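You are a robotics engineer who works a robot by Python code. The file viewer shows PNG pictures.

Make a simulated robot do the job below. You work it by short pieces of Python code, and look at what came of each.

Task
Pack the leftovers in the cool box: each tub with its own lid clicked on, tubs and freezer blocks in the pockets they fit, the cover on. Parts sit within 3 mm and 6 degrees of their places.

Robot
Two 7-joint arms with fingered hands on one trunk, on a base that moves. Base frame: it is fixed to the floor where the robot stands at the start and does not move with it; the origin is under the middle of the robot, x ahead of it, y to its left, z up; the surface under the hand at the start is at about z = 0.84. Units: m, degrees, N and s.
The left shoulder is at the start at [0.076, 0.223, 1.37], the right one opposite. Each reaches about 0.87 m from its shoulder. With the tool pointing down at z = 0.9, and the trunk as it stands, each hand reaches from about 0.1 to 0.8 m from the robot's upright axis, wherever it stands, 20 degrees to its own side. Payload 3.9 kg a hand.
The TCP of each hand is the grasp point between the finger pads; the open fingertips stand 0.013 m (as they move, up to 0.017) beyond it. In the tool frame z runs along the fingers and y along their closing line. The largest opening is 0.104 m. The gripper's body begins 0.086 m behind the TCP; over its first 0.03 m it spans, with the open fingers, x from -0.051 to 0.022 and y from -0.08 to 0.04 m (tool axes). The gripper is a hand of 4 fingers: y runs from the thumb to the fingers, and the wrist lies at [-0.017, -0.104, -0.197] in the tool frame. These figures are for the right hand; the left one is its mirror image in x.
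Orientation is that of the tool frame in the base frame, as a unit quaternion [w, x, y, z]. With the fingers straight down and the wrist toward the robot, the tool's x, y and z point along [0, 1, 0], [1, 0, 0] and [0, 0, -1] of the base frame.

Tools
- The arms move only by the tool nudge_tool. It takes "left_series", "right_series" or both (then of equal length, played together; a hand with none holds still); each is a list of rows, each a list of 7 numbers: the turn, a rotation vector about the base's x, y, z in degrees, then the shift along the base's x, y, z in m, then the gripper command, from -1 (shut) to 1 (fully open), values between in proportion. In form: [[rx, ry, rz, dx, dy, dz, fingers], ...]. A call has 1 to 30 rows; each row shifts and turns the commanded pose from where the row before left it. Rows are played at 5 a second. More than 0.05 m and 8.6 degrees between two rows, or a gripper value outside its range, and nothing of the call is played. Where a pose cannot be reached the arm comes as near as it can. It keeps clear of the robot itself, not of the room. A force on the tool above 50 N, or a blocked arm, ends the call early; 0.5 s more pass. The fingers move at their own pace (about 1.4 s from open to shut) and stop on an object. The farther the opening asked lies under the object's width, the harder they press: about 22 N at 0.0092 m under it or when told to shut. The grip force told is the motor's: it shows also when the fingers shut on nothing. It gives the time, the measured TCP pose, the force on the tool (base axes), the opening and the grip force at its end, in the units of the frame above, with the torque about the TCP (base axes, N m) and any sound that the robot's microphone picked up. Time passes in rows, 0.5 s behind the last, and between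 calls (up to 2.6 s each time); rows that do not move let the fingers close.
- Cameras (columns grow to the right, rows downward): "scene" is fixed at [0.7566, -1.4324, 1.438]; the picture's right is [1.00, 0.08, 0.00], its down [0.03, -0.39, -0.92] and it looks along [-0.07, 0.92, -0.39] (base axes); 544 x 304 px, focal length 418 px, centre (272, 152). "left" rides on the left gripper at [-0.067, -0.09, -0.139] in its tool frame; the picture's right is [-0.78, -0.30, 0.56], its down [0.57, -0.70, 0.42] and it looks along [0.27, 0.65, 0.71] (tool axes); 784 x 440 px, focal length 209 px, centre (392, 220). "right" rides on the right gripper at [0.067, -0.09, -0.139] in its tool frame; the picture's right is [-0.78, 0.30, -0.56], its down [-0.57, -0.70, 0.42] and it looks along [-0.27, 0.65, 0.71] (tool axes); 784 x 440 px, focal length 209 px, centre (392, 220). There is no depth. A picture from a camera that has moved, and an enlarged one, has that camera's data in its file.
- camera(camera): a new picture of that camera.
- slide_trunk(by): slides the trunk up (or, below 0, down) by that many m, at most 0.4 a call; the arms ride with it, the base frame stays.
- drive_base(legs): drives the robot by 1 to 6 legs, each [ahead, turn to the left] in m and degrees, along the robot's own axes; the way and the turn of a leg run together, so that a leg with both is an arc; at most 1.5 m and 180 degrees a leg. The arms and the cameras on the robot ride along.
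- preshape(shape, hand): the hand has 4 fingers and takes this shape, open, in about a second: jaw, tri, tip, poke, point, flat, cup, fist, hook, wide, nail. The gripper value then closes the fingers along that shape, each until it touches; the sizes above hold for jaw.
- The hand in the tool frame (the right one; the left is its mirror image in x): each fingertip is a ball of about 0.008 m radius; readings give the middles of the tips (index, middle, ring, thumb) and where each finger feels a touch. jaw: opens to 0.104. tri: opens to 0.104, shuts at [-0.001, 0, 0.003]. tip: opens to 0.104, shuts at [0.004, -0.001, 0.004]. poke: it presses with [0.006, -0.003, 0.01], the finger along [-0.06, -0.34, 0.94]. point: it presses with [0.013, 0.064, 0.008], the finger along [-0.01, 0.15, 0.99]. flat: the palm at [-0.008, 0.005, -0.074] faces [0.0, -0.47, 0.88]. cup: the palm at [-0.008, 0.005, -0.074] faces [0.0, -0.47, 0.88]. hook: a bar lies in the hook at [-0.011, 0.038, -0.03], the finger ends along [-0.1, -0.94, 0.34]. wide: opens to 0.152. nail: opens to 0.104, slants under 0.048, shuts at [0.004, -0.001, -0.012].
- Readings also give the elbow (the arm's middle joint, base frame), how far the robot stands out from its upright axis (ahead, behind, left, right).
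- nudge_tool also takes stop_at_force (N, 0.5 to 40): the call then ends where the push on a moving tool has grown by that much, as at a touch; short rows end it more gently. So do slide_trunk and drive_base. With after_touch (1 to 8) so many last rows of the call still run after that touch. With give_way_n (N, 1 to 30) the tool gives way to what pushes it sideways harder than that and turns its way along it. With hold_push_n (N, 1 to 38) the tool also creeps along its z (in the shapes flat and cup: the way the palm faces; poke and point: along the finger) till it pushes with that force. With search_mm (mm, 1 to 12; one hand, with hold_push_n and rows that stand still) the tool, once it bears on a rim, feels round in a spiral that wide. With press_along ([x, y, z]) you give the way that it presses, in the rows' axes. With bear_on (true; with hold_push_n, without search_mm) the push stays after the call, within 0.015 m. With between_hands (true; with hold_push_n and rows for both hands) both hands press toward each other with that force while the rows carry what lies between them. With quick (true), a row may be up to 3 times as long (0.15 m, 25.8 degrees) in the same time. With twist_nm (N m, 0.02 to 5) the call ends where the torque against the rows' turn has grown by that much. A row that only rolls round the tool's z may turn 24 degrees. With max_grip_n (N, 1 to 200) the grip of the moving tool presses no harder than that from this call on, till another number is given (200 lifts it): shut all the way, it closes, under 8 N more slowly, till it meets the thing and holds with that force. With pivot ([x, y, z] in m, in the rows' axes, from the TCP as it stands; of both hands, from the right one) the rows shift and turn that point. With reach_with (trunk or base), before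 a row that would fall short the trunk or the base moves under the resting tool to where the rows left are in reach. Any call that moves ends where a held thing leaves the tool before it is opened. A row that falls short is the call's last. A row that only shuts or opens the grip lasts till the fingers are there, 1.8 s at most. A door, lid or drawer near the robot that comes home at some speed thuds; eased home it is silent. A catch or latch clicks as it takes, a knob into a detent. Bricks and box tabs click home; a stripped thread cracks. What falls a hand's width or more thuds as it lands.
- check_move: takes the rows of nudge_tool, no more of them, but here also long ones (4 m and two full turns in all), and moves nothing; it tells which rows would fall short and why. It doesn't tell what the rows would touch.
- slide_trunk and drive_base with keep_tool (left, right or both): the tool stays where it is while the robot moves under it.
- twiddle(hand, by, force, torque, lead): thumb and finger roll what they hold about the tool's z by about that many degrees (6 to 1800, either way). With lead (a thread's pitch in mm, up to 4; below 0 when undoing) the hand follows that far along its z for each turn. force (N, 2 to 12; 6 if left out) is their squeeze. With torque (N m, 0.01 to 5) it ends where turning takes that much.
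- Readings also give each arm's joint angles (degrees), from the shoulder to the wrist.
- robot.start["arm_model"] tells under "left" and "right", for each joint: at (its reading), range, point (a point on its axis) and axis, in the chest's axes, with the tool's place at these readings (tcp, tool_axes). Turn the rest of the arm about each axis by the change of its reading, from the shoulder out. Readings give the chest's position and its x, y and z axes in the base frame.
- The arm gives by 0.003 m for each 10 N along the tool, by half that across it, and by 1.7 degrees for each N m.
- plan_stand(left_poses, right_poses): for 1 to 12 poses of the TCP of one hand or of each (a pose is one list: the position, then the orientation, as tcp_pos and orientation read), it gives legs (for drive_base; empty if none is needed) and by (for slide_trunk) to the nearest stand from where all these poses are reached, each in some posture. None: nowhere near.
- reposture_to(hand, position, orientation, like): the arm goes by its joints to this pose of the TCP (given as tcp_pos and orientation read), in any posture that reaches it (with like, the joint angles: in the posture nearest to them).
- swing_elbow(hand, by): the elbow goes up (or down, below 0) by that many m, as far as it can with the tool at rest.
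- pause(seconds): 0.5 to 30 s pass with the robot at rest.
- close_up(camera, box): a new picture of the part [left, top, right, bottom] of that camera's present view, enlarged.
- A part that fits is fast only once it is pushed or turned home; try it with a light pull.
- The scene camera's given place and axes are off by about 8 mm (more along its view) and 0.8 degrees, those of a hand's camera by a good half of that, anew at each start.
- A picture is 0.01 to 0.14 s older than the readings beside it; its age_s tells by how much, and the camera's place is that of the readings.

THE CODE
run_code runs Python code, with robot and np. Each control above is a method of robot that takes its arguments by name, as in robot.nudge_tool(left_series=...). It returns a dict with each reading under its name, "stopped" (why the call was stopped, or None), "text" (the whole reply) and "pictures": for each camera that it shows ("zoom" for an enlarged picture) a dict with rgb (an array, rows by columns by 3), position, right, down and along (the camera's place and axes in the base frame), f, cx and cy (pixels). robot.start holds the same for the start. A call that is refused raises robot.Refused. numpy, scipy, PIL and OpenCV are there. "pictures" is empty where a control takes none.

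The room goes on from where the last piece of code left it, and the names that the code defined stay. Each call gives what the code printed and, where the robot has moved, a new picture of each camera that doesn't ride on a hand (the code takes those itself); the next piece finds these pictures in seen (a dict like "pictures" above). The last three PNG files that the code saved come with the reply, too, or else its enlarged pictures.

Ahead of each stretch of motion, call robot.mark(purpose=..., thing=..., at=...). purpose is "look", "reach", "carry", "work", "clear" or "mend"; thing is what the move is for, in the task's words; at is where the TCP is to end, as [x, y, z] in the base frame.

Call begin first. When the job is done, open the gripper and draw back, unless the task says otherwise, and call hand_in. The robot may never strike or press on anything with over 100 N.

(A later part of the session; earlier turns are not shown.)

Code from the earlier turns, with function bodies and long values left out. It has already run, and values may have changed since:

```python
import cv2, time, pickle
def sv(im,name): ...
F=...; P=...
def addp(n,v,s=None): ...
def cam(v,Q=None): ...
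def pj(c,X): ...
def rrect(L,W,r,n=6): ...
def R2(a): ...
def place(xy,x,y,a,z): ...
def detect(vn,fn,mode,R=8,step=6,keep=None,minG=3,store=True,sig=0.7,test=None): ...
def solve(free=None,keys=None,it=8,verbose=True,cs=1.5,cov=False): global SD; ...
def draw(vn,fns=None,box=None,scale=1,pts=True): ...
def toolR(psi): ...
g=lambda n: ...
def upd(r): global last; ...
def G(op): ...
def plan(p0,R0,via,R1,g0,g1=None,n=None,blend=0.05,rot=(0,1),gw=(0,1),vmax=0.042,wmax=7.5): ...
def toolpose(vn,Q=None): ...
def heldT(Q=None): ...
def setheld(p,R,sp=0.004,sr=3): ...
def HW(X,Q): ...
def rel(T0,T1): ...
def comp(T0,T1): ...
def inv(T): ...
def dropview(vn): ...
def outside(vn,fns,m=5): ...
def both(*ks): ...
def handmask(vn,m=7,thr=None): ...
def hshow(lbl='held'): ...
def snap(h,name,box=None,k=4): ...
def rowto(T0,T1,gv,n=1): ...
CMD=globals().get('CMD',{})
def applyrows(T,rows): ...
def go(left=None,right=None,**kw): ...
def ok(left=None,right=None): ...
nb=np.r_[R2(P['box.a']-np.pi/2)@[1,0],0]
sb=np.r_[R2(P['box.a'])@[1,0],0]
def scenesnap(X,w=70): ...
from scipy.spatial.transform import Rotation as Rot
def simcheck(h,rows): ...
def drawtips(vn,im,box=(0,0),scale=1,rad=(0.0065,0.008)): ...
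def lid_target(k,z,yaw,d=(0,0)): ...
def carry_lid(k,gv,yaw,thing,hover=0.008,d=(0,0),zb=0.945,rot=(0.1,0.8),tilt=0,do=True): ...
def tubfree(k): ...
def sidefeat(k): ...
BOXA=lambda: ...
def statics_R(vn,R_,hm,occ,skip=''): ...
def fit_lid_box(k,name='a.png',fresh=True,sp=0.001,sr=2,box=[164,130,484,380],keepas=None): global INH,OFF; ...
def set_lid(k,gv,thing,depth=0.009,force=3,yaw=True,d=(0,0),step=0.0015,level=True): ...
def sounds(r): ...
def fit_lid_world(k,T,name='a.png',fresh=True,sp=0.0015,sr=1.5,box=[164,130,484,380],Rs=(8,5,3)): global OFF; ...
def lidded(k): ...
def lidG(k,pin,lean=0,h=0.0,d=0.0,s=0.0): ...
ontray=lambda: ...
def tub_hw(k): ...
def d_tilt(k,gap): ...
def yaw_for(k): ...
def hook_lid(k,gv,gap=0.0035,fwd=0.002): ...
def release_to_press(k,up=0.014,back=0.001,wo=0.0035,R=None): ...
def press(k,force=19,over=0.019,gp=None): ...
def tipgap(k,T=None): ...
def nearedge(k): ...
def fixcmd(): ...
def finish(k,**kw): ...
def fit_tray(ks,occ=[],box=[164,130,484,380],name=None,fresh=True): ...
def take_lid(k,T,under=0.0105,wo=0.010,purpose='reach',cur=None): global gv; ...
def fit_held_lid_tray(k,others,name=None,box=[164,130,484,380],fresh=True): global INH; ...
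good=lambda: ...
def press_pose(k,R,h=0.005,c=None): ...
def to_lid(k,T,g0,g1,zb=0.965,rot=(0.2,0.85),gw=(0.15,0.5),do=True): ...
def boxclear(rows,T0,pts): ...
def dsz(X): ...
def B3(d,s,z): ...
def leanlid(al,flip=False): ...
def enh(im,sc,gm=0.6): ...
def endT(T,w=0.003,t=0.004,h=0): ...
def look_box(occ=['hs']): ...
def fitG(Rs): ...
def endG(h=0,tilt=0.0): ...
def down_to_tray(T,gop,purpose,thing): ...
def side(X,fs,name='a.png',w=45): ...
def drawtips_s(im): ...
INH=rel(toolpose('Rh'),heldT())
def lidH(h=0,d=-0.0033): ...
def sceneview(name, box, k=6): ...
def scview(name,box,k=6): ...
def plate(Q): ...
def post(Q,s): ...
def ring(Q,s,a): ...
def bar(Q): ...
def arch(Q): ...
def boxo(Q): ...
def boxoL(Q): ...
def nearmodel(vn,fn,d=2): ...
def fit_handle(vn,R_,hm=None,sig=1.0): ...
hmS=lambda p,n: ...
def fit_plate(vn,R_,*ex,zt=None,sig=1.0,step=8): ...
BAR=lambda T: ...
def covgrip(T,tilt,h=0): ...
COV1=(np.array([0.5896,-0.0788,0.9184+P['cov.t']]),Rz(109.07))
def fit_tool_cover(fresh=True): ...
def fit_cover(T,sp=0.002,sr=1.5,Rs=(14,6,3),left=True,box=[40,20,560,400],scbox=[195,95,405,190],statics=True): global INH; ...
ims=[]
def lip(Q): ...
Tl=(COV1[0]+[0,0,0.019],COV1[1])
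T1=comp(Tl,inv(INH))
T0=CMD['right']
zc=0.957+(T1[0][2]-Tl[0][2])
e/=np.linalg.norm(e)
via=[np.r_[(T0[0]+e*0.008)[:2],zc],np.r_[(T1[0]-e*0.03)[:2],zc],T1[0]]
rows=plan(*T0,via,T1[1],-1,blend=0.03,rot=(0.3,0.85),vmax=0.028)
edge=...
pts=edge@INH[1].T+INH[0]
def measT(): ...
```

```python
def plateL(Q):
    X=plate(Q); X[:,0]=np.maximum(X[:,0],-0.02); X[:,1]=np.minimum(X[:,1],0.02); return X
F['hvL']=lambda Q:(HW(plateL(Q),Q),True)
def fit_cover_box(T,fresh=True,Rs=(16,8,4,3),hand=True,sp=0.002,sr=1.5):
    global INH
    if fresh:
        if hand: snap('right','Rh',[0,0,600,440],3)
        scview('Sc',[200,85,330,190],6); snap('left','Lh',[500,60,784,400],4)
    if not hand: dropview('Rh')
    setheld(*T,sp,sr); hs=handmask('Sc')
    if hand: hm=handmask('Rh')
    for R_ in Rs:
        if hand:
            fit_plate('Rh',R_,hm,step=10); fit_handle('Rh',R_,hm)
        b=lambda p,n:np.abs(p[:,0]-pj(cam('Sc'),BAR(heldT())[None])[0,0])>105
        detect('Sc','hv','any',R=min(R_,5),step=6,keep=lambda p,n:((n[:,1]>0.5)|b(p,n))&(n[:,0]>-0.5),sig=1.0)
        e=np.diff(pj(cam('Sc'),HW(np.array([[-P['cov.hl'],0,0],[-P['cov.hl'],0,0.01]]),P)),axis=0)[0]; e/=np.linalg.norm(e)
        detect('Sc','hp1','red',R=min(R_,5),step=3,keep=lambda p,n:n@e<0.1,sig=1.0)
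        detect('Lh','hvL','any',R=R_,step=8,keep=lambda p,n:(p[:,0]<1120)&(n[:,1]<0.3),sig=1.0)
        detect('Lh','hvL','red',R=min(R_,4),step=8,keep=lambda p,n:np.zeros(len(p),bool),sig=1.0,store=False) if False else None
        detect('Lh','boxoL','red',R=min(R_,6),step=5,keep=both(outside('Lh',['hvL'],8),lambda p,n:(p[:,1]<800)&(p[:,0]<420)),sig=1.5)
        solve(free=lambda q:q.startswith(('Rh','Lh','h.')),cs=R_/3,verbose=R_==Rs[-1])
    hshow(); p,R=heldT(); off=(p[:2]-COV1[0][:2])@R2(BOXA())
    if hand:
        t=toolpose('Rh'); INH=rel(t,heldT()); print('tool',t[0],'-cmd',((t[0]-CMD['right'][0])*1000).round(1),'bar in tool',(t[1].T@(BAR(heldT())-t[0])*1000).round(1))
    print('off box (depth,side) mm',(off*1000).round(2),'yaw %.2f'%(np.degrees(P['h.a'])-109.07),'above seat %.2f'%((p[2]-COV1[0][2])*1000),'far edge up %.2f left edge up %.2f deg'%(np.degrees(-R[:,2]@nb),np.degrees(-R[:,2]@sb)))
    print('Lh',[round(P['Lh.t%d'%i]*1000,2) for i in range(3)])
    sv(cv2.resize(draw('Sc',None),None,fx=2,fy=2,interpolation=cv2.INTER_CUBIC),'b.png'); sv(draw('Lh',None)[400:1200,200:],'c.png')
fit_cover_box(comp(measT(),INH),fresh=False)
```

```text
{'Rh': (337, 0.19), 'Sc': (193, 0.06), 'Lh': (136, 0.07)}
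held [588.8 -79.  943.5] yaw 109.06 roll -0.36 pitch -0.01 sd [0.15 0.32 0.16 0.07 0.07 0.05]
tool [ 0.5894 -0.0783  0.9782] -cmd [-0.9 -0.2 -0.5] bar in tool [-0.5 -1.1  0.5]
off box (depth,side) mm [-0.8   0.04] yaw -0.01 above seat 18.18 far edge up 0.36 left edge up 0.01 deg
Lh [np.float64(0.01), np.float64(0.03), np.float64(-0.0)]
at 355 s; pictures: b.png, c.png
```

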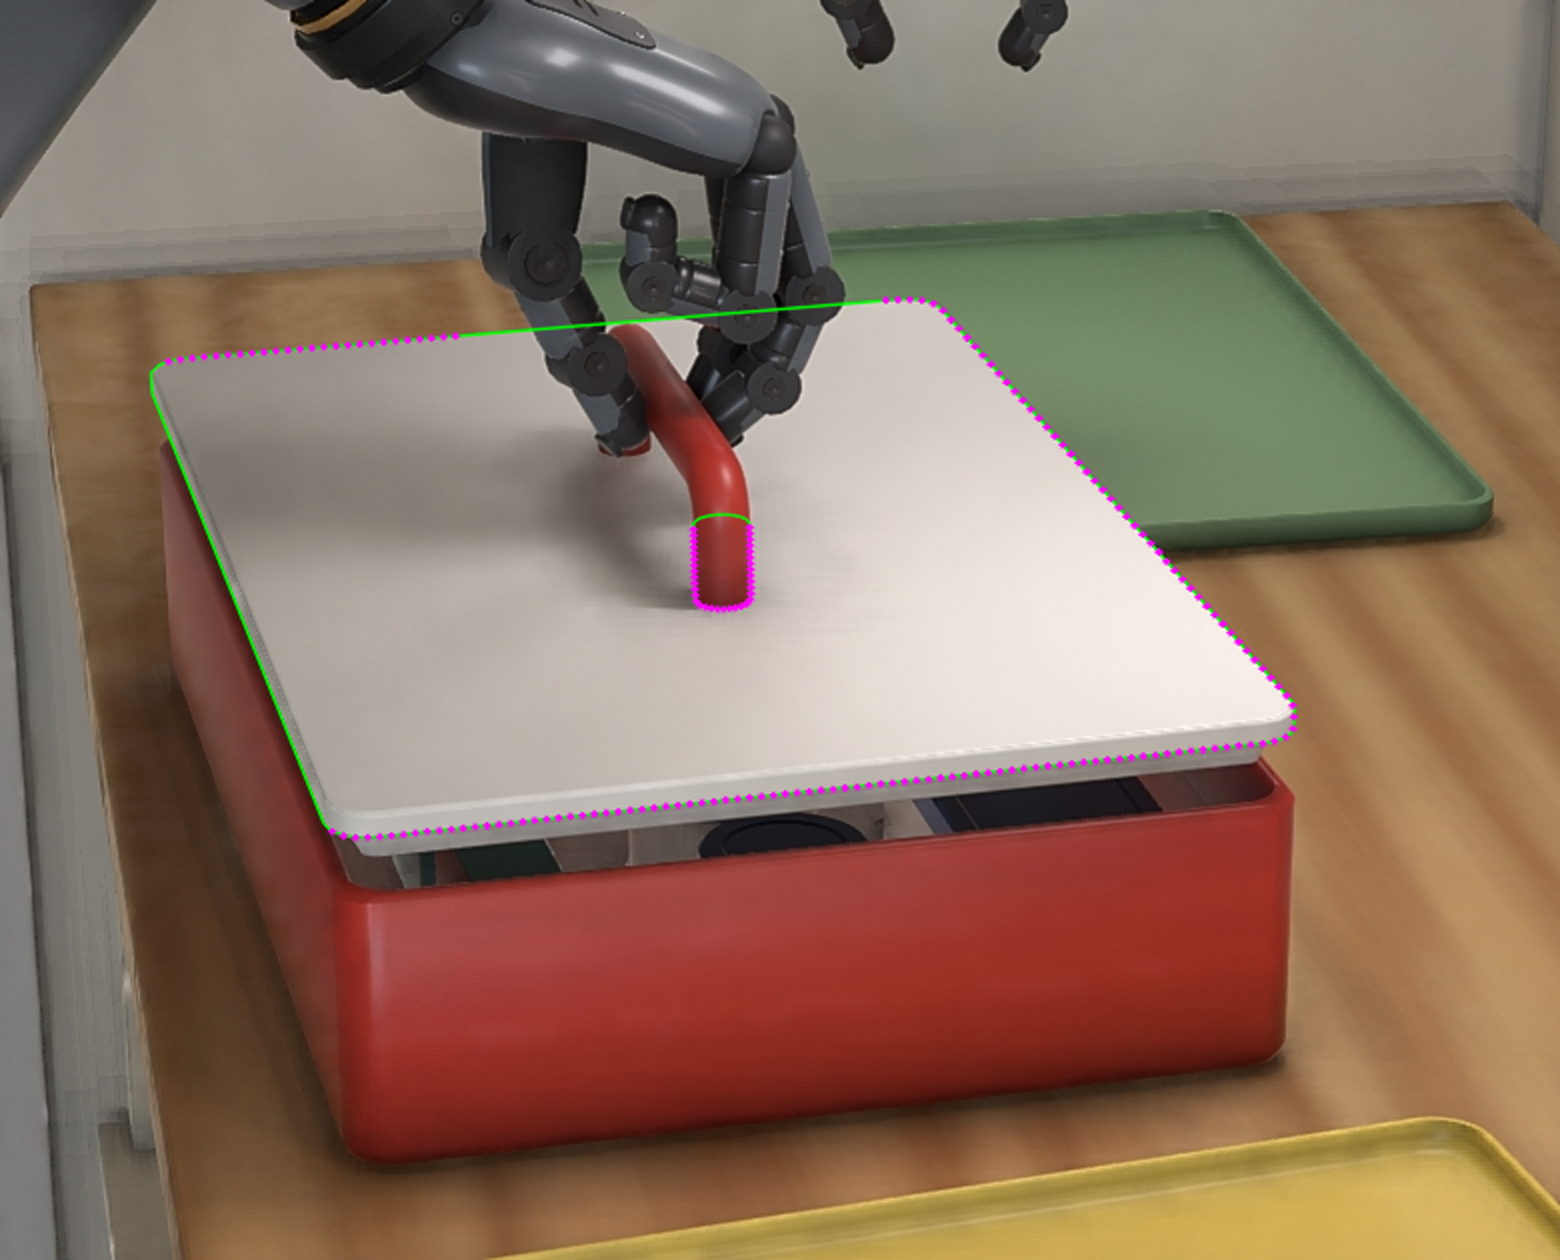

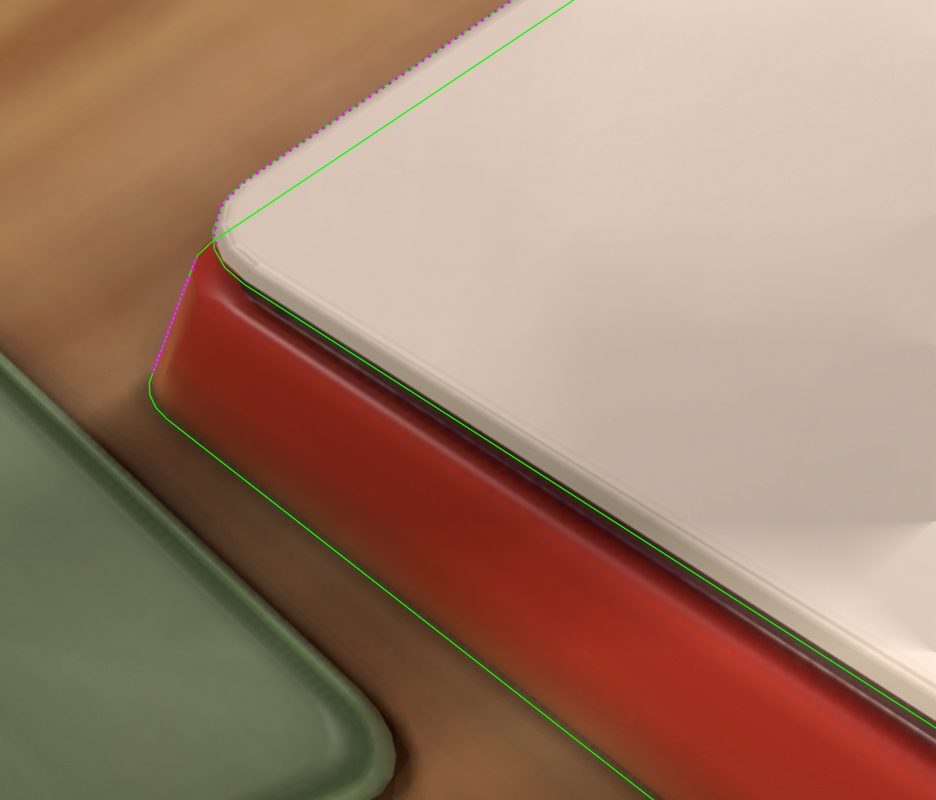

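```python
Tl=(COV1[0]+[0,0,0.0135],COV1[1]); T1=comp(Tl,inv(INH)); r0=np.array(rowto(toolpose('Rh'),T1,-1,1))[0]; print(r0.round(4))
rows=[r0]+[[0,0,0,0,0,-0.003,-1]]*3+[[0,0,0,0,0,-0.0015,-1]]*6
robot.mark(purpose='carry',thing='cover of the cool box',at=comp(COV1,inv(INH))[0].tolist())
r=go(right=rows,stop_at_force=4.5); print(sounds(r))
fit_cover_box(comp(measT(),INH))
```

```text
[-0.1316  0.3396  0.0103  0.001   0.0003 -0.0047 -1.    ]
right t=357.3 [ 0.5904 -0.0784  0.9624] psi 19.54 tilt [-5.84  0.47] F [-0.7, 0.6, -1.8] T [-0.01, 0.0, 0.02] open 0.0089 grip 22.1 elbow uv [ 0.217 -0.519  1.047] q [10.1, 32.8, -54.6, 129.9, -8.0, -81.5, 56.5]
   > right_touch: [[0.0079, 0.0067, 0.0032], [-0.0115, 0.0061, 0.0031], -, [0.0, -0.0098, 0.003]]
   > right joints allow a turn about the tool's z of: [60.0, -270.0]
   > stopped in row 8 (right hand): the force on the tool changed by as much as was asked; the commanded pose now lies on the row's line, as far along as the tool got
[]
{'Rh': (340, 0.16), 'Sc': (193, 0.09), 'Lh': (133, 0.04)}
held [589.6 -78.7 927.2] yaw 108.80 roll -0.01 pitch 0.05 sd [0.15 0.32 0.17 0.07 0.07 0.05]
tool [ 0.5905 -0.078   0.9618] -cmd [ 0.1  0.4 -0.6] bar in tool [-0.3 -1.1  0.4]
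off box (depth,side) mm [0.06 0.1 ] yaw -0.27 above seat 1.87 far edge up 0.01 left edge up -0.05 deg
Lh [np.float64(0.04), np.float64(0.12), np.float64(-0.06)]
at 357 s; pictures: scene, b.png, c.png
```

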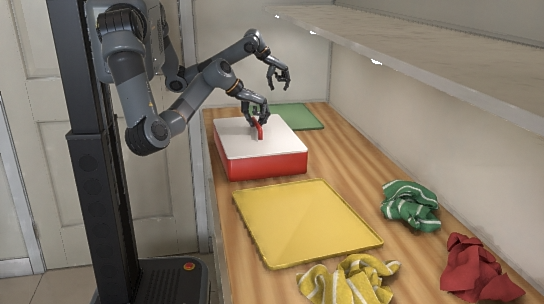

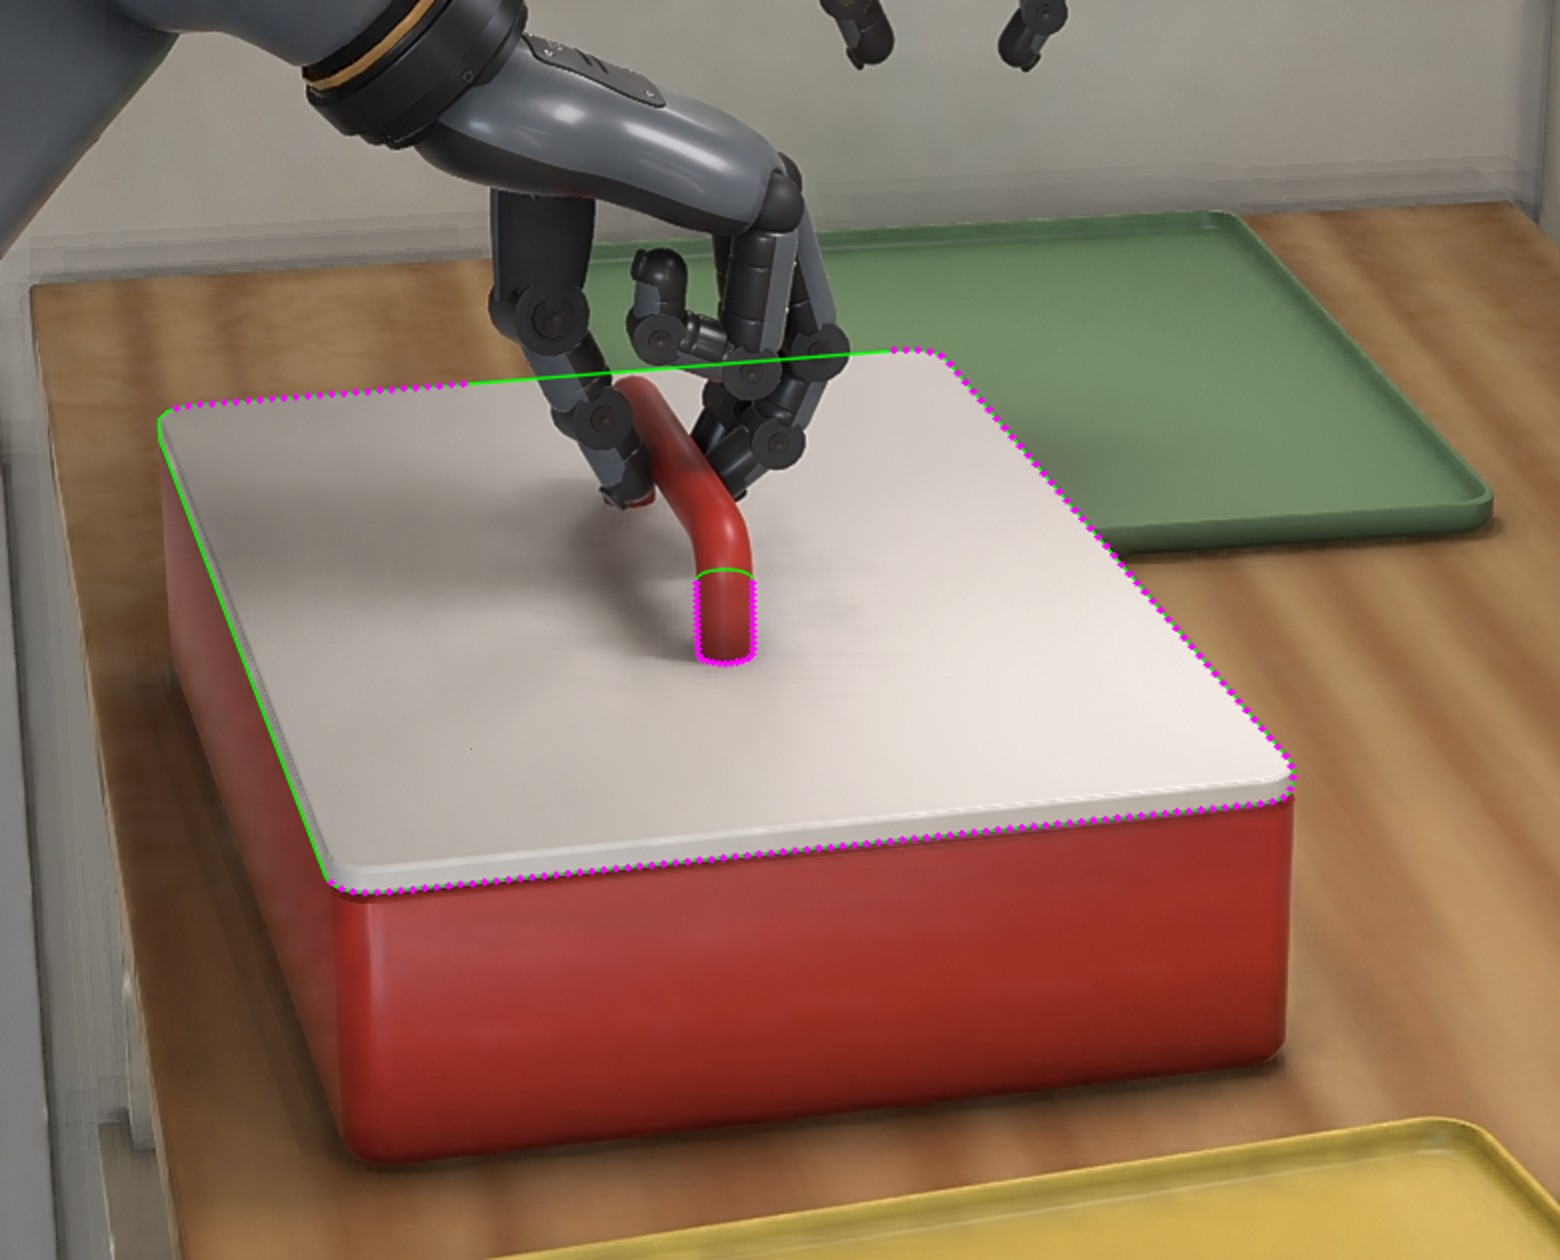

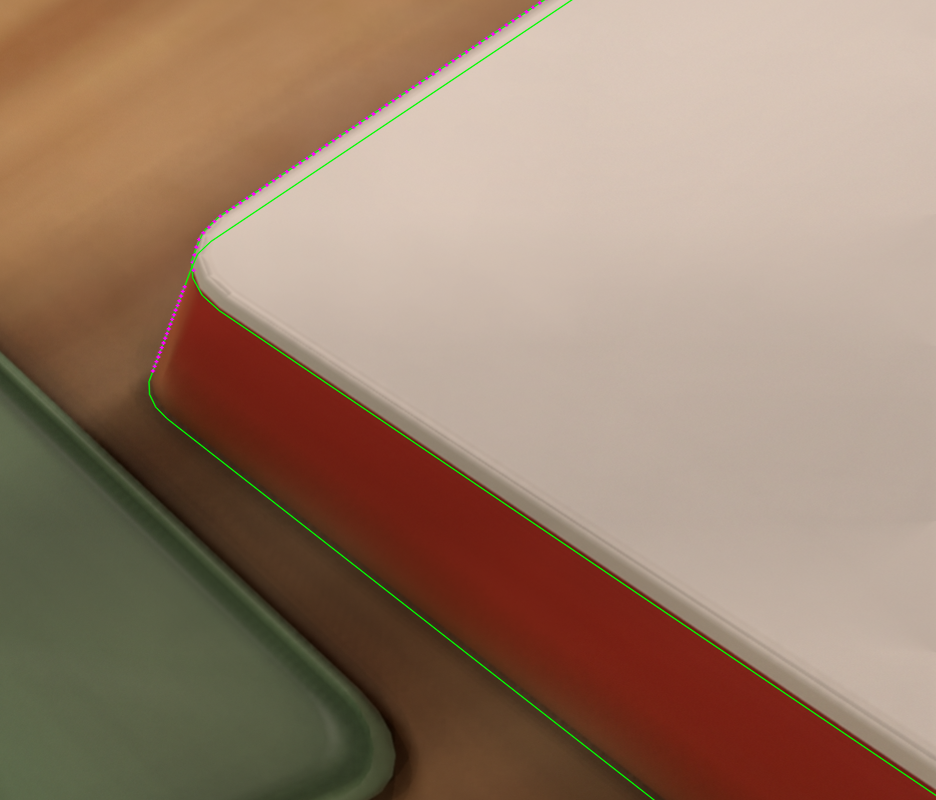

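```python
rows=[[0,0,0,0,0,-0.0014,-1]]*5
robot.mark(purpose='work',thing='cover of the cool box',at=(CMD['right'][0]-[0,0,0.003]).tolist())
r=go(right=rows,stop_at_force=16); print(sounds(r))
fit_cover_box(heldT(),Rs=(8,4,3))
```

```text
right t=358.5 [ 0.5894 -0.0785  0.9615] psi 19.38 tilt [-6.25  0.5 ] F [-0.7, -1.5, 8.6] T [0.0, 0.04, 0.01] open 0.009 grip 21.7 elbow uv [ 0.215 -0.519  1.047] q [9.9, 32.9, -54.6, 129.6, -8.5, -80.7, 56.6]
   > right_touch: [[0.0071, 0.006, 0.0023], [-0.0111, 0.0066, 0.0027], -, [0.0002, -0.01, 0.0015]]
   > right joints allow a turn about the tool's z of: [70.0, -270.0]
   meas-cmd mm [-1.  -0.1  6.1]
[]
{'Rh': (337, 0.17), 'Sc': (193, 0.08), 'Lh': (135, 0.04)}
held [589.7 -79.1 927.2] yaw 108.78 roll -0.00 pitch 0.02 sd [0.15 0.32 0.17 0.07 0.07 0.05]
tool [ 0.5907 -0.0783  0.961 ] -cmd [0.3 0.1 5.6] bar in tool [-0.4 -1.2 -0.4]
off box (depth,side) mm [-0.01 -0.29] yaw -0.29 above seat 1.85 far edge up 0.00 left edge up -0.02 deg
Lh [np.float64(0.39), np.float64(-0.2), np.float64(-0.4)]
at 359 s; pictures: scene, b.png, c.png
```

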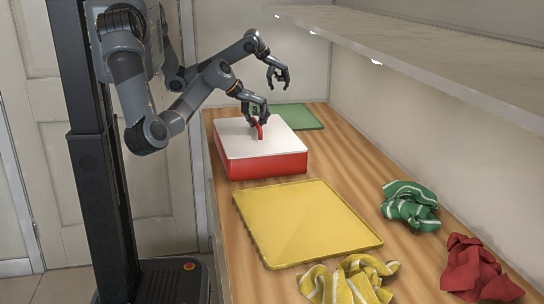

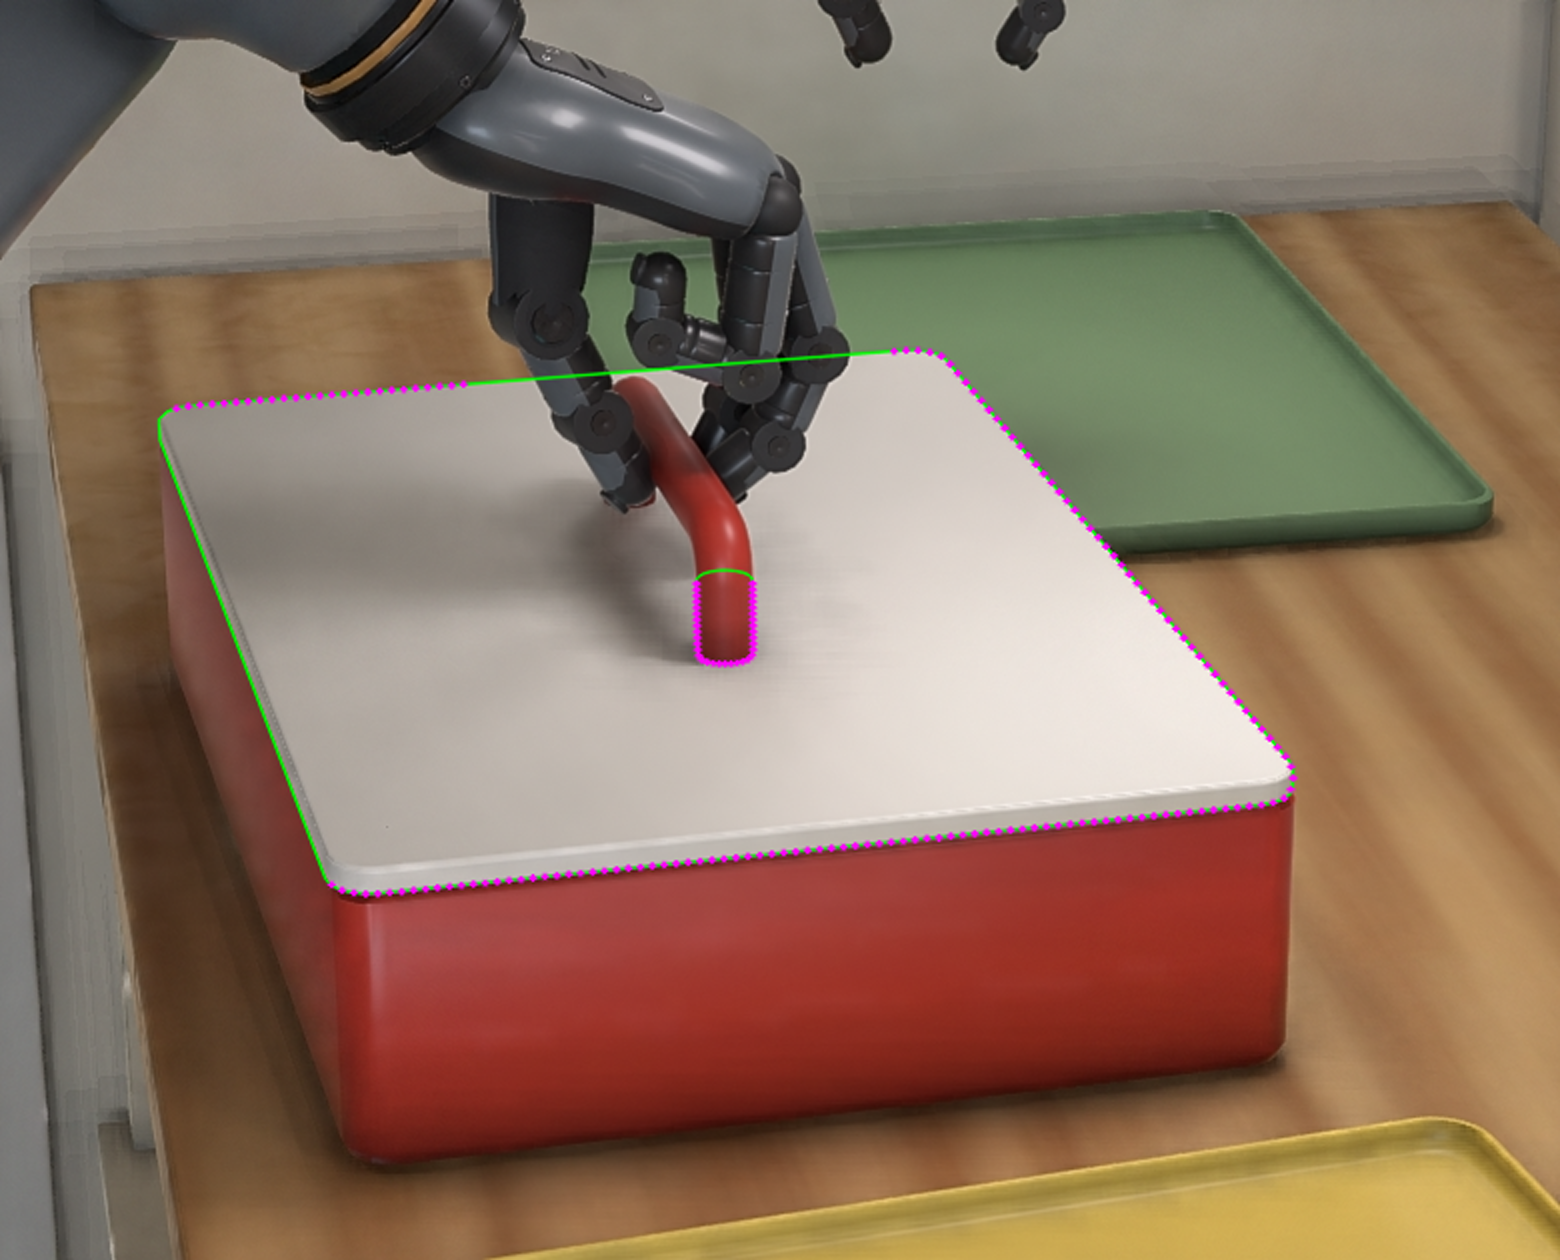

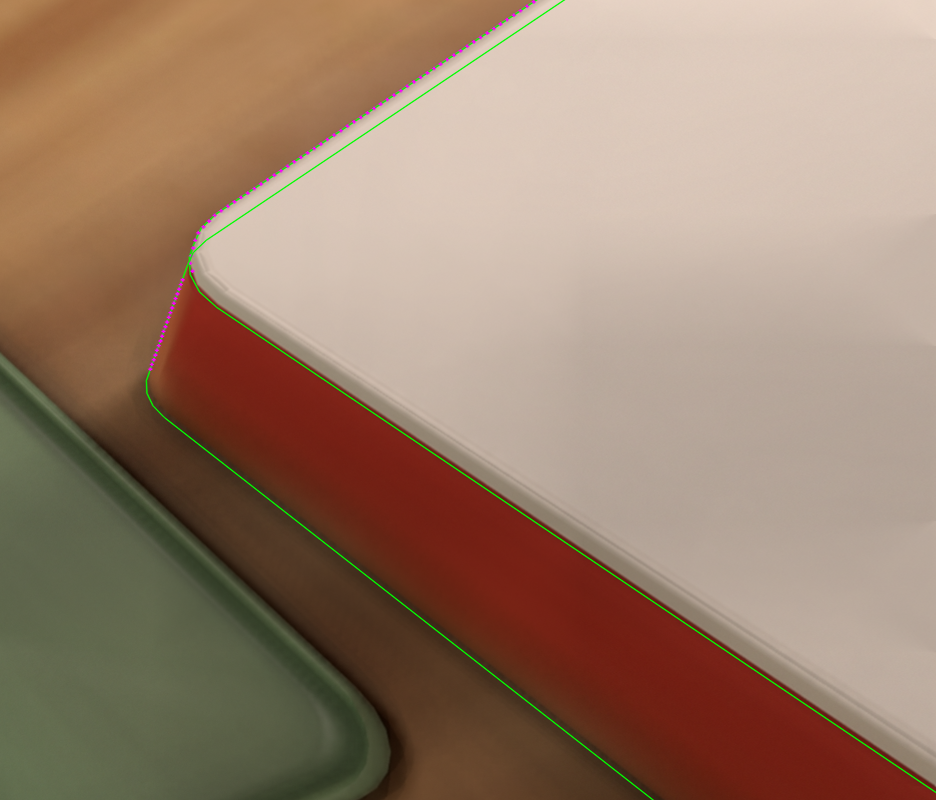

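```python
ims=[]
for sx,sy in((-1,1),(-1,-1),(1,1),(-1,0)):
    X=HW(np.array([[sx*0.18,sy*0.122,-0.008]]),P)[0]; scenesnap(X,w=22)
    ims.append(cv2.resize(draw('Sh',[]),(900,503),interpolation=cv2.INTER_CUBIC))
dropview('Sh'); sv(np.vstack([np.hstack(ims[:2]),np.hstack(ims[2:])]),'a.png')
z=robot.close_up(camera='left',box=[580,200,680,270])['pictures']['zoom']['rgb']; sv(cv2.resize(z,None,fx=1.8,fy=1.8,interpolation=cv2.INTER_CUBIC),'b.png')
```

```text
at 359 s; pictures: a.png, b.png
```

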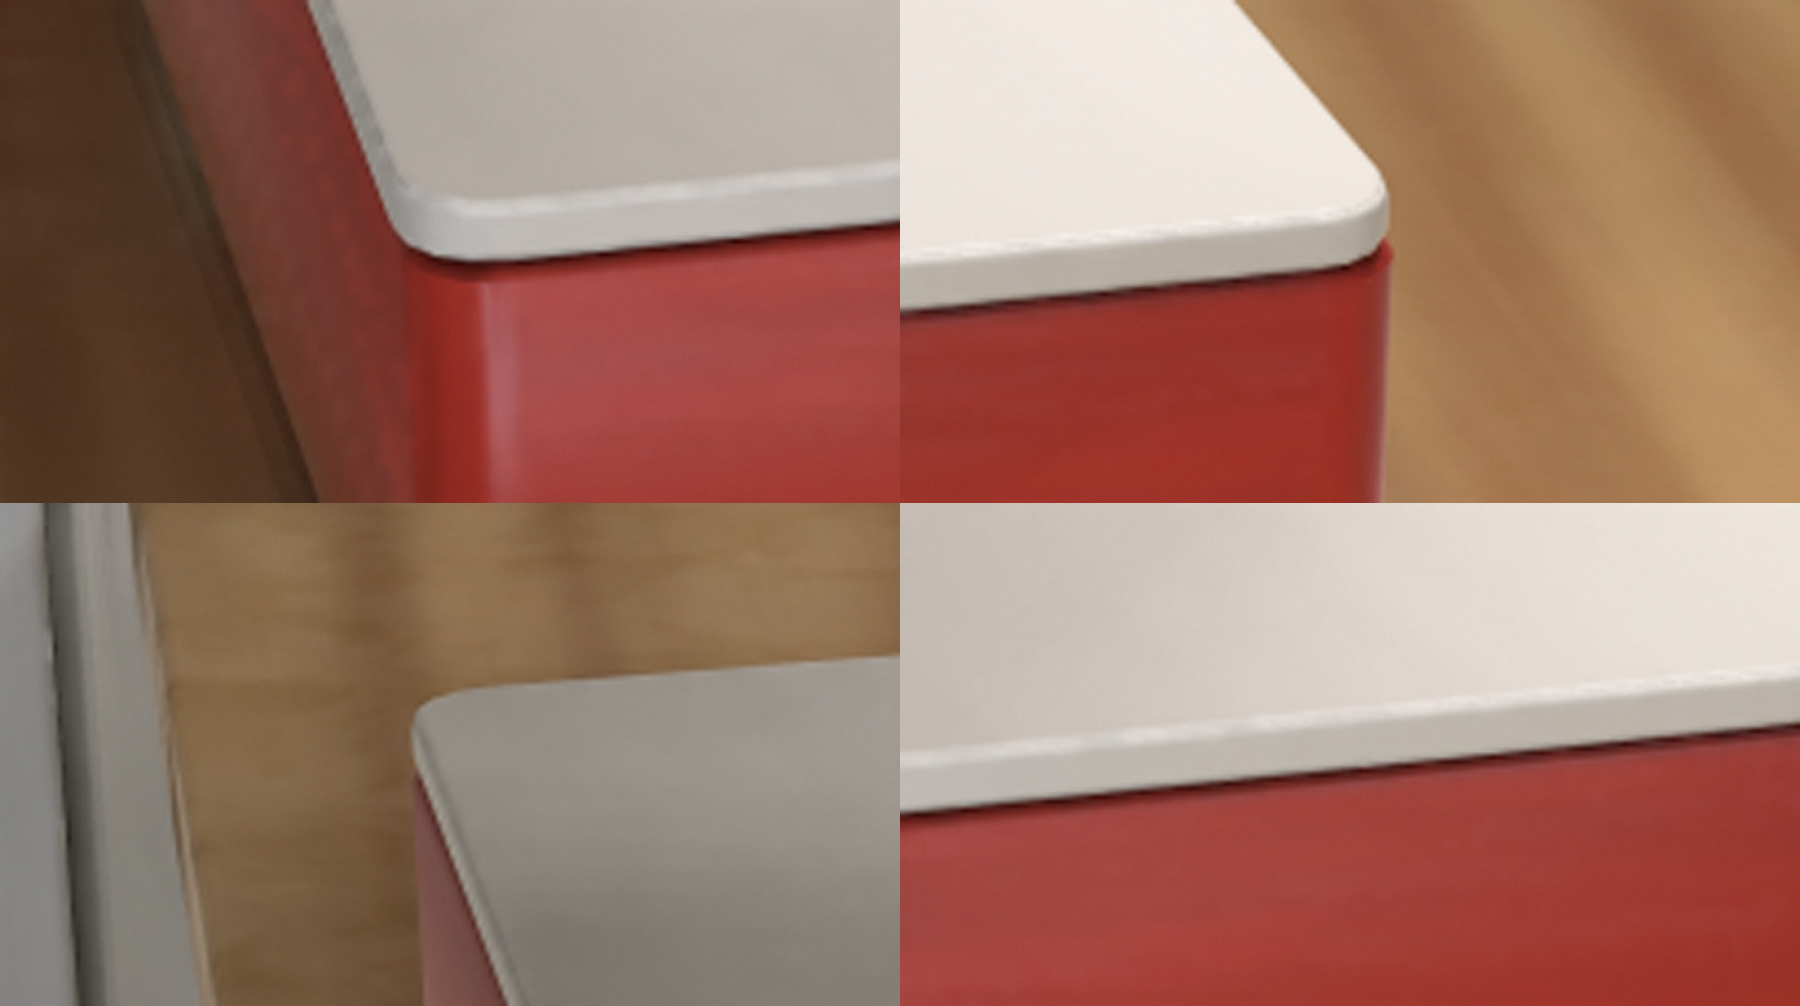

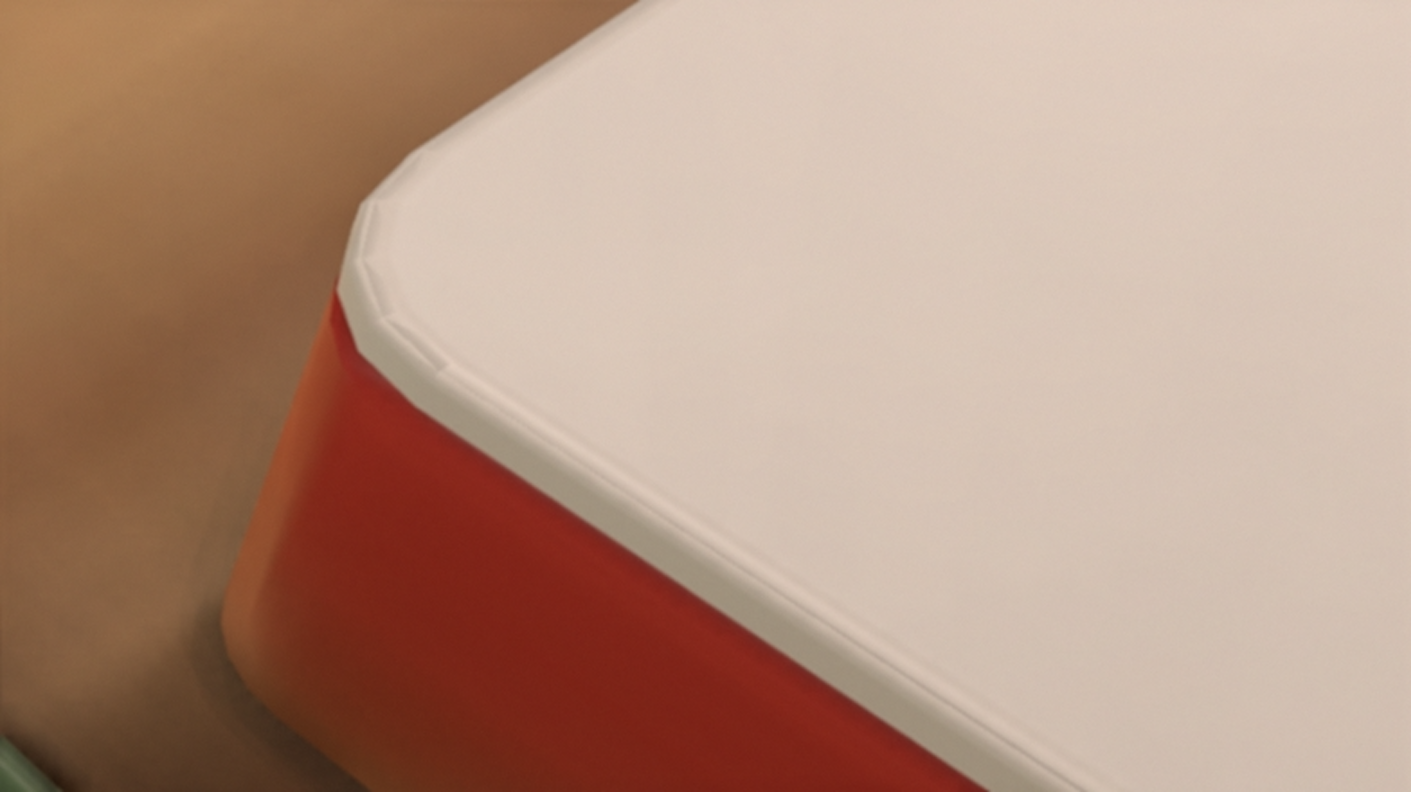

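```python
rows=[[0,0,0,0,0,-0.0018,-1]]*5
robot.mark(purpose='work',thing='cover of the cool box',at=(np.array(last['right_tcp_pos'])-[0,0,0.001]).tolist())
r=go(right=rows,stop_at_force=15); print(sounds(r))
fit_cover_box(heldT(),Rs=(8,4,3))
```

```text
right t=360.2 [ 0.5913 -0.0789  0.9461] psi 19.38 tilt [-5.77  0.58] F [-1.2, -1.0, -3.1] T [0.02, -0.03, -0.03] open 0.0054 grip 21.8 elbow uv [ 0.211 -0.524  1.044] q [9.0, 33.0, -55.3, 128.0, -9.4, -78.8, 57.3]
   > right_touch: [[0.0092, 0.0095, -0.0122], [-0.0078, 0.0033, -0.0048], -, [0.0009, -0.0021, -0.006]]
   > right joints allow a turn about the tool's z of: [70.0, -270.0]
   meas-cmd mm [ 0.9 -0.5 -0.3]
[]
{'Rh': (302, 0.34), 'Sc': (192, 0.13), 'Lh': (11, 0.08)}
held [591.1 -78.1 929.9] yaw 108.93 roll 1.26 pitch 0.02 sd [0.15 0.57 0.23 0.08 0.07 0.05]
tool [ 0.5904 -0.0782  0.9457] -cmd [-0.   0.2 -0.7] bar in tool [  0.    3.4 -18.1]
off box (depth,side) mm [1.65 0.18] yaw -0.14 above seat 4.60 far edge up -1.26 left edge up -0.02 deg
Lh [np.float64(-0.08), np.float64(0.6), np.float64(0.07)]
at 360 s; pictures: scene, b.png, c.png
```

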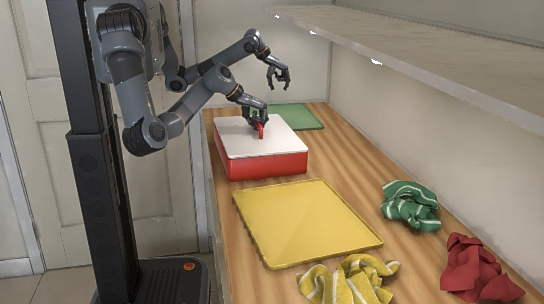

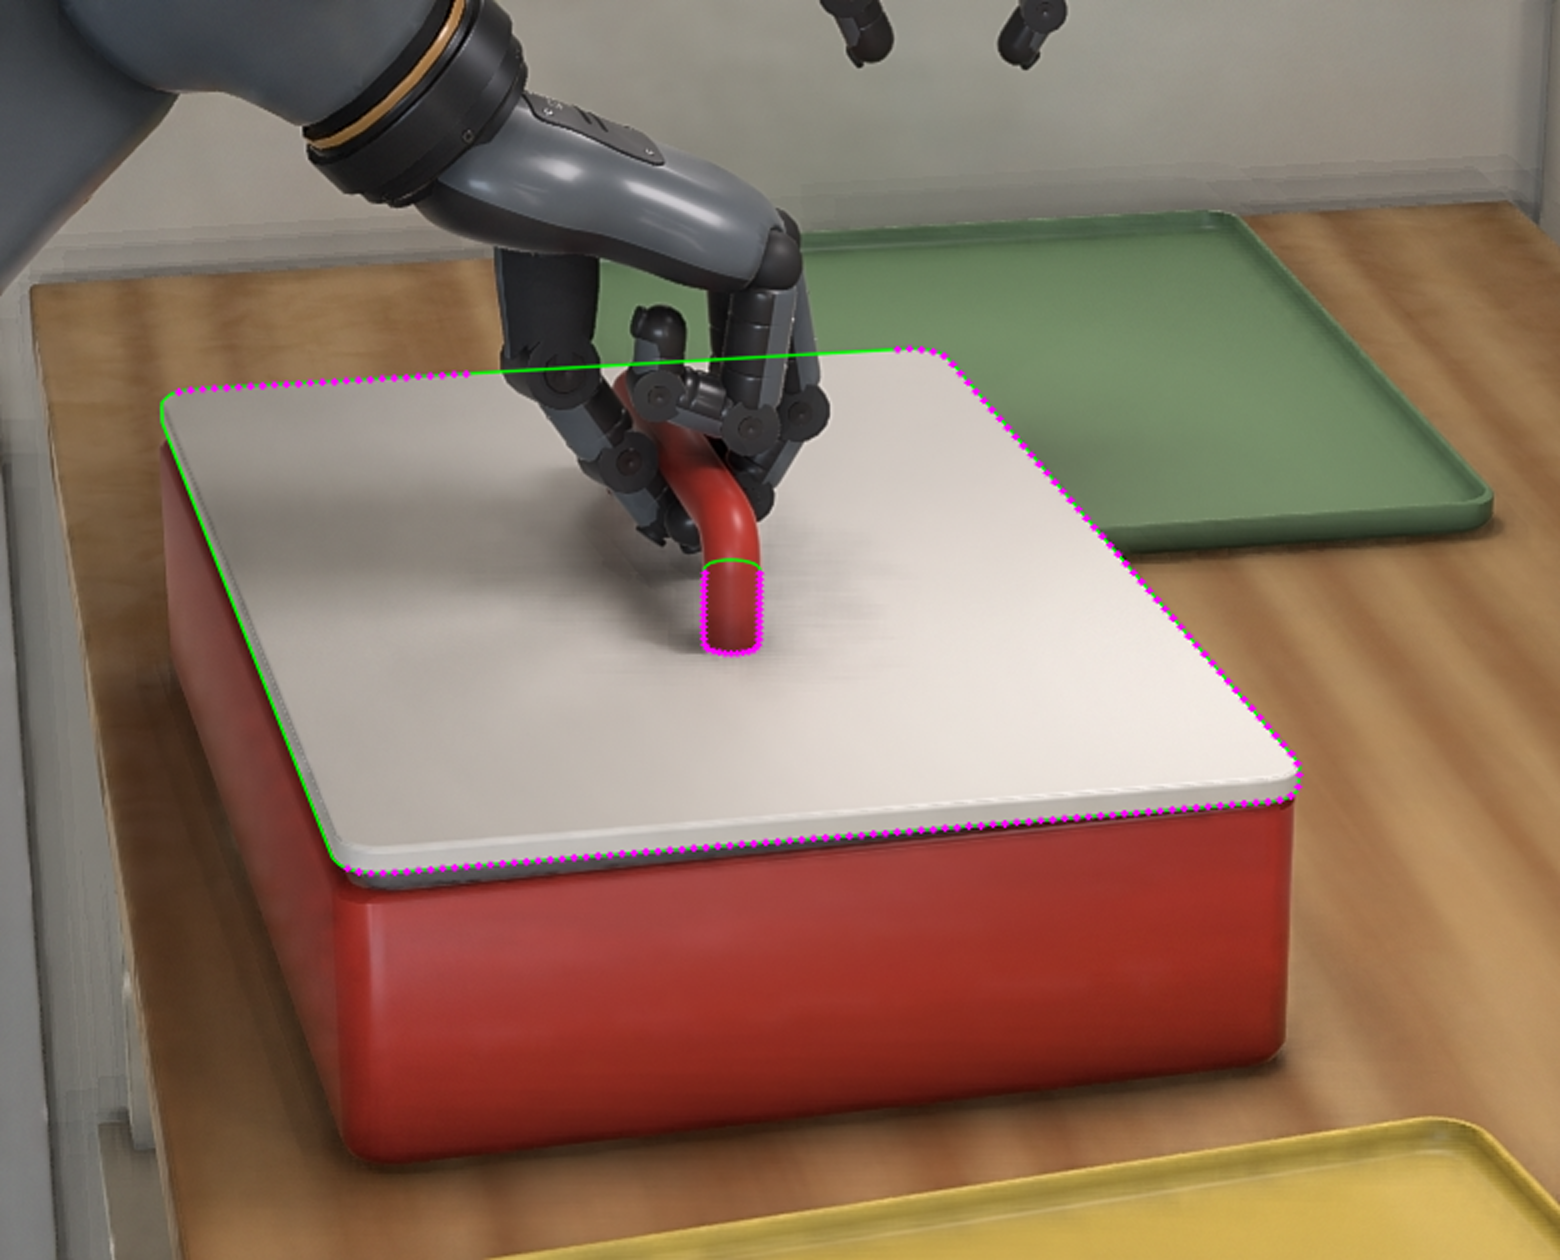

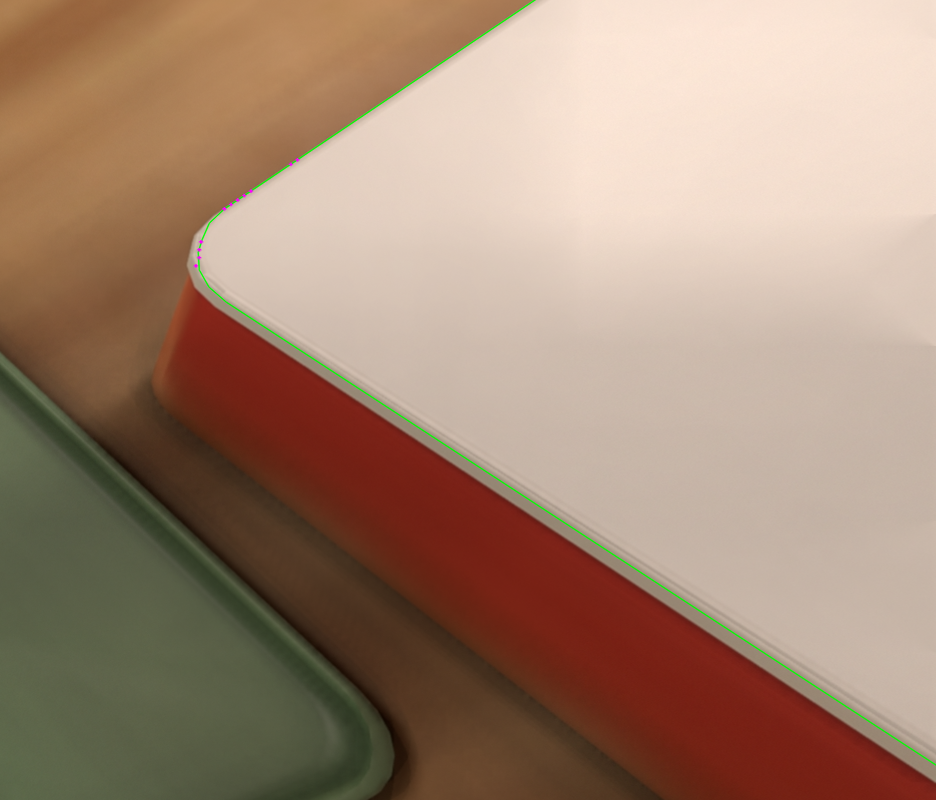

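```python
p,R=toolpose('Rh'); lev=np.degrees(Rot.from_matrix(toolR(19.1)@R.T).as_rotvec()); print(lev)
b=-nb*0.0008
rows=[[0,0,0,*b,G(0.005)],[0,0,0,*b,G(0.010)],[*(lev*0.2),0,0,0.001,G(0.016)],[*(lev*0.4),*(nb*0.0012+[0,0,0.001]),G(0.025)],[*(lev*0.4),*(nb*0.0012+[0,0,0.001]),G(0.032)]]
robot.mark(purpose='mend',thing='cover of the cool box',at=applyrows(CMD['right'],rows)[0].tolist())
r=go(right=rows); print(sounds(r),last['right_fingertips'])
fit_cover_box((COV1[0]+[0.0005,0.0002,0.002],COV1[1]),Rs=(12,6,4,3)); sv(drawtips('Rh',draw('Rh',None)),'a.png')
```

```text
[-2.297   5.4414 -0.2395]
right t=361.9 [ 0.5907 -0.0784  0.9493] psi 19.12 tilt [-0.44  0.17] F [0.8, 0.2, 0.1] T [0.01, 0.0, -0.03] open 0.0312 grip 0.0 elbow uv [ 0.225 -0.512  1.045] q [11.9, 30.8, -53.2, 127.4, -2.2, -84.9, 54.6]
   > right joints allow a turn about the tool's z of: [60.0, -260.0]
   meas-cmd mm [-0.5 -0.3 -0.1]
[] [[0.0088, 0.0233, 0.0041], [-0.011, 0.0237, 0.0033], [-0.03, -0.0073, -0.0556], [-0.0002, -0.0228, 0.0032]]
{'Rh': (334, 0.16), 'Sc': (193, 0.09), 'Lh': (134, 0.04)}
held [591.1 -79.5 927.2] yaw 108.99 roll -0.02 pitch 0.01 sd [0.15 0.32 0.17 0.07 0.07 0.05]
tool [ 0.5911 -0.0784  0.9488] -cmd [-0.  -0.2 -0.6] bar in tool [ -1.1  -0.4 -12.5]
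off box (depth,side) mm [ 1.17 -1.18] yaw -0.08 above seat 1.89 far edge up 0.02 left edge up -0.01 deg
Lh [np.float64(0.76), np.float64(-0.33), np.float64(-0.77)]
at 362 s; pictures: scene, b.png, c.png, a.png
```

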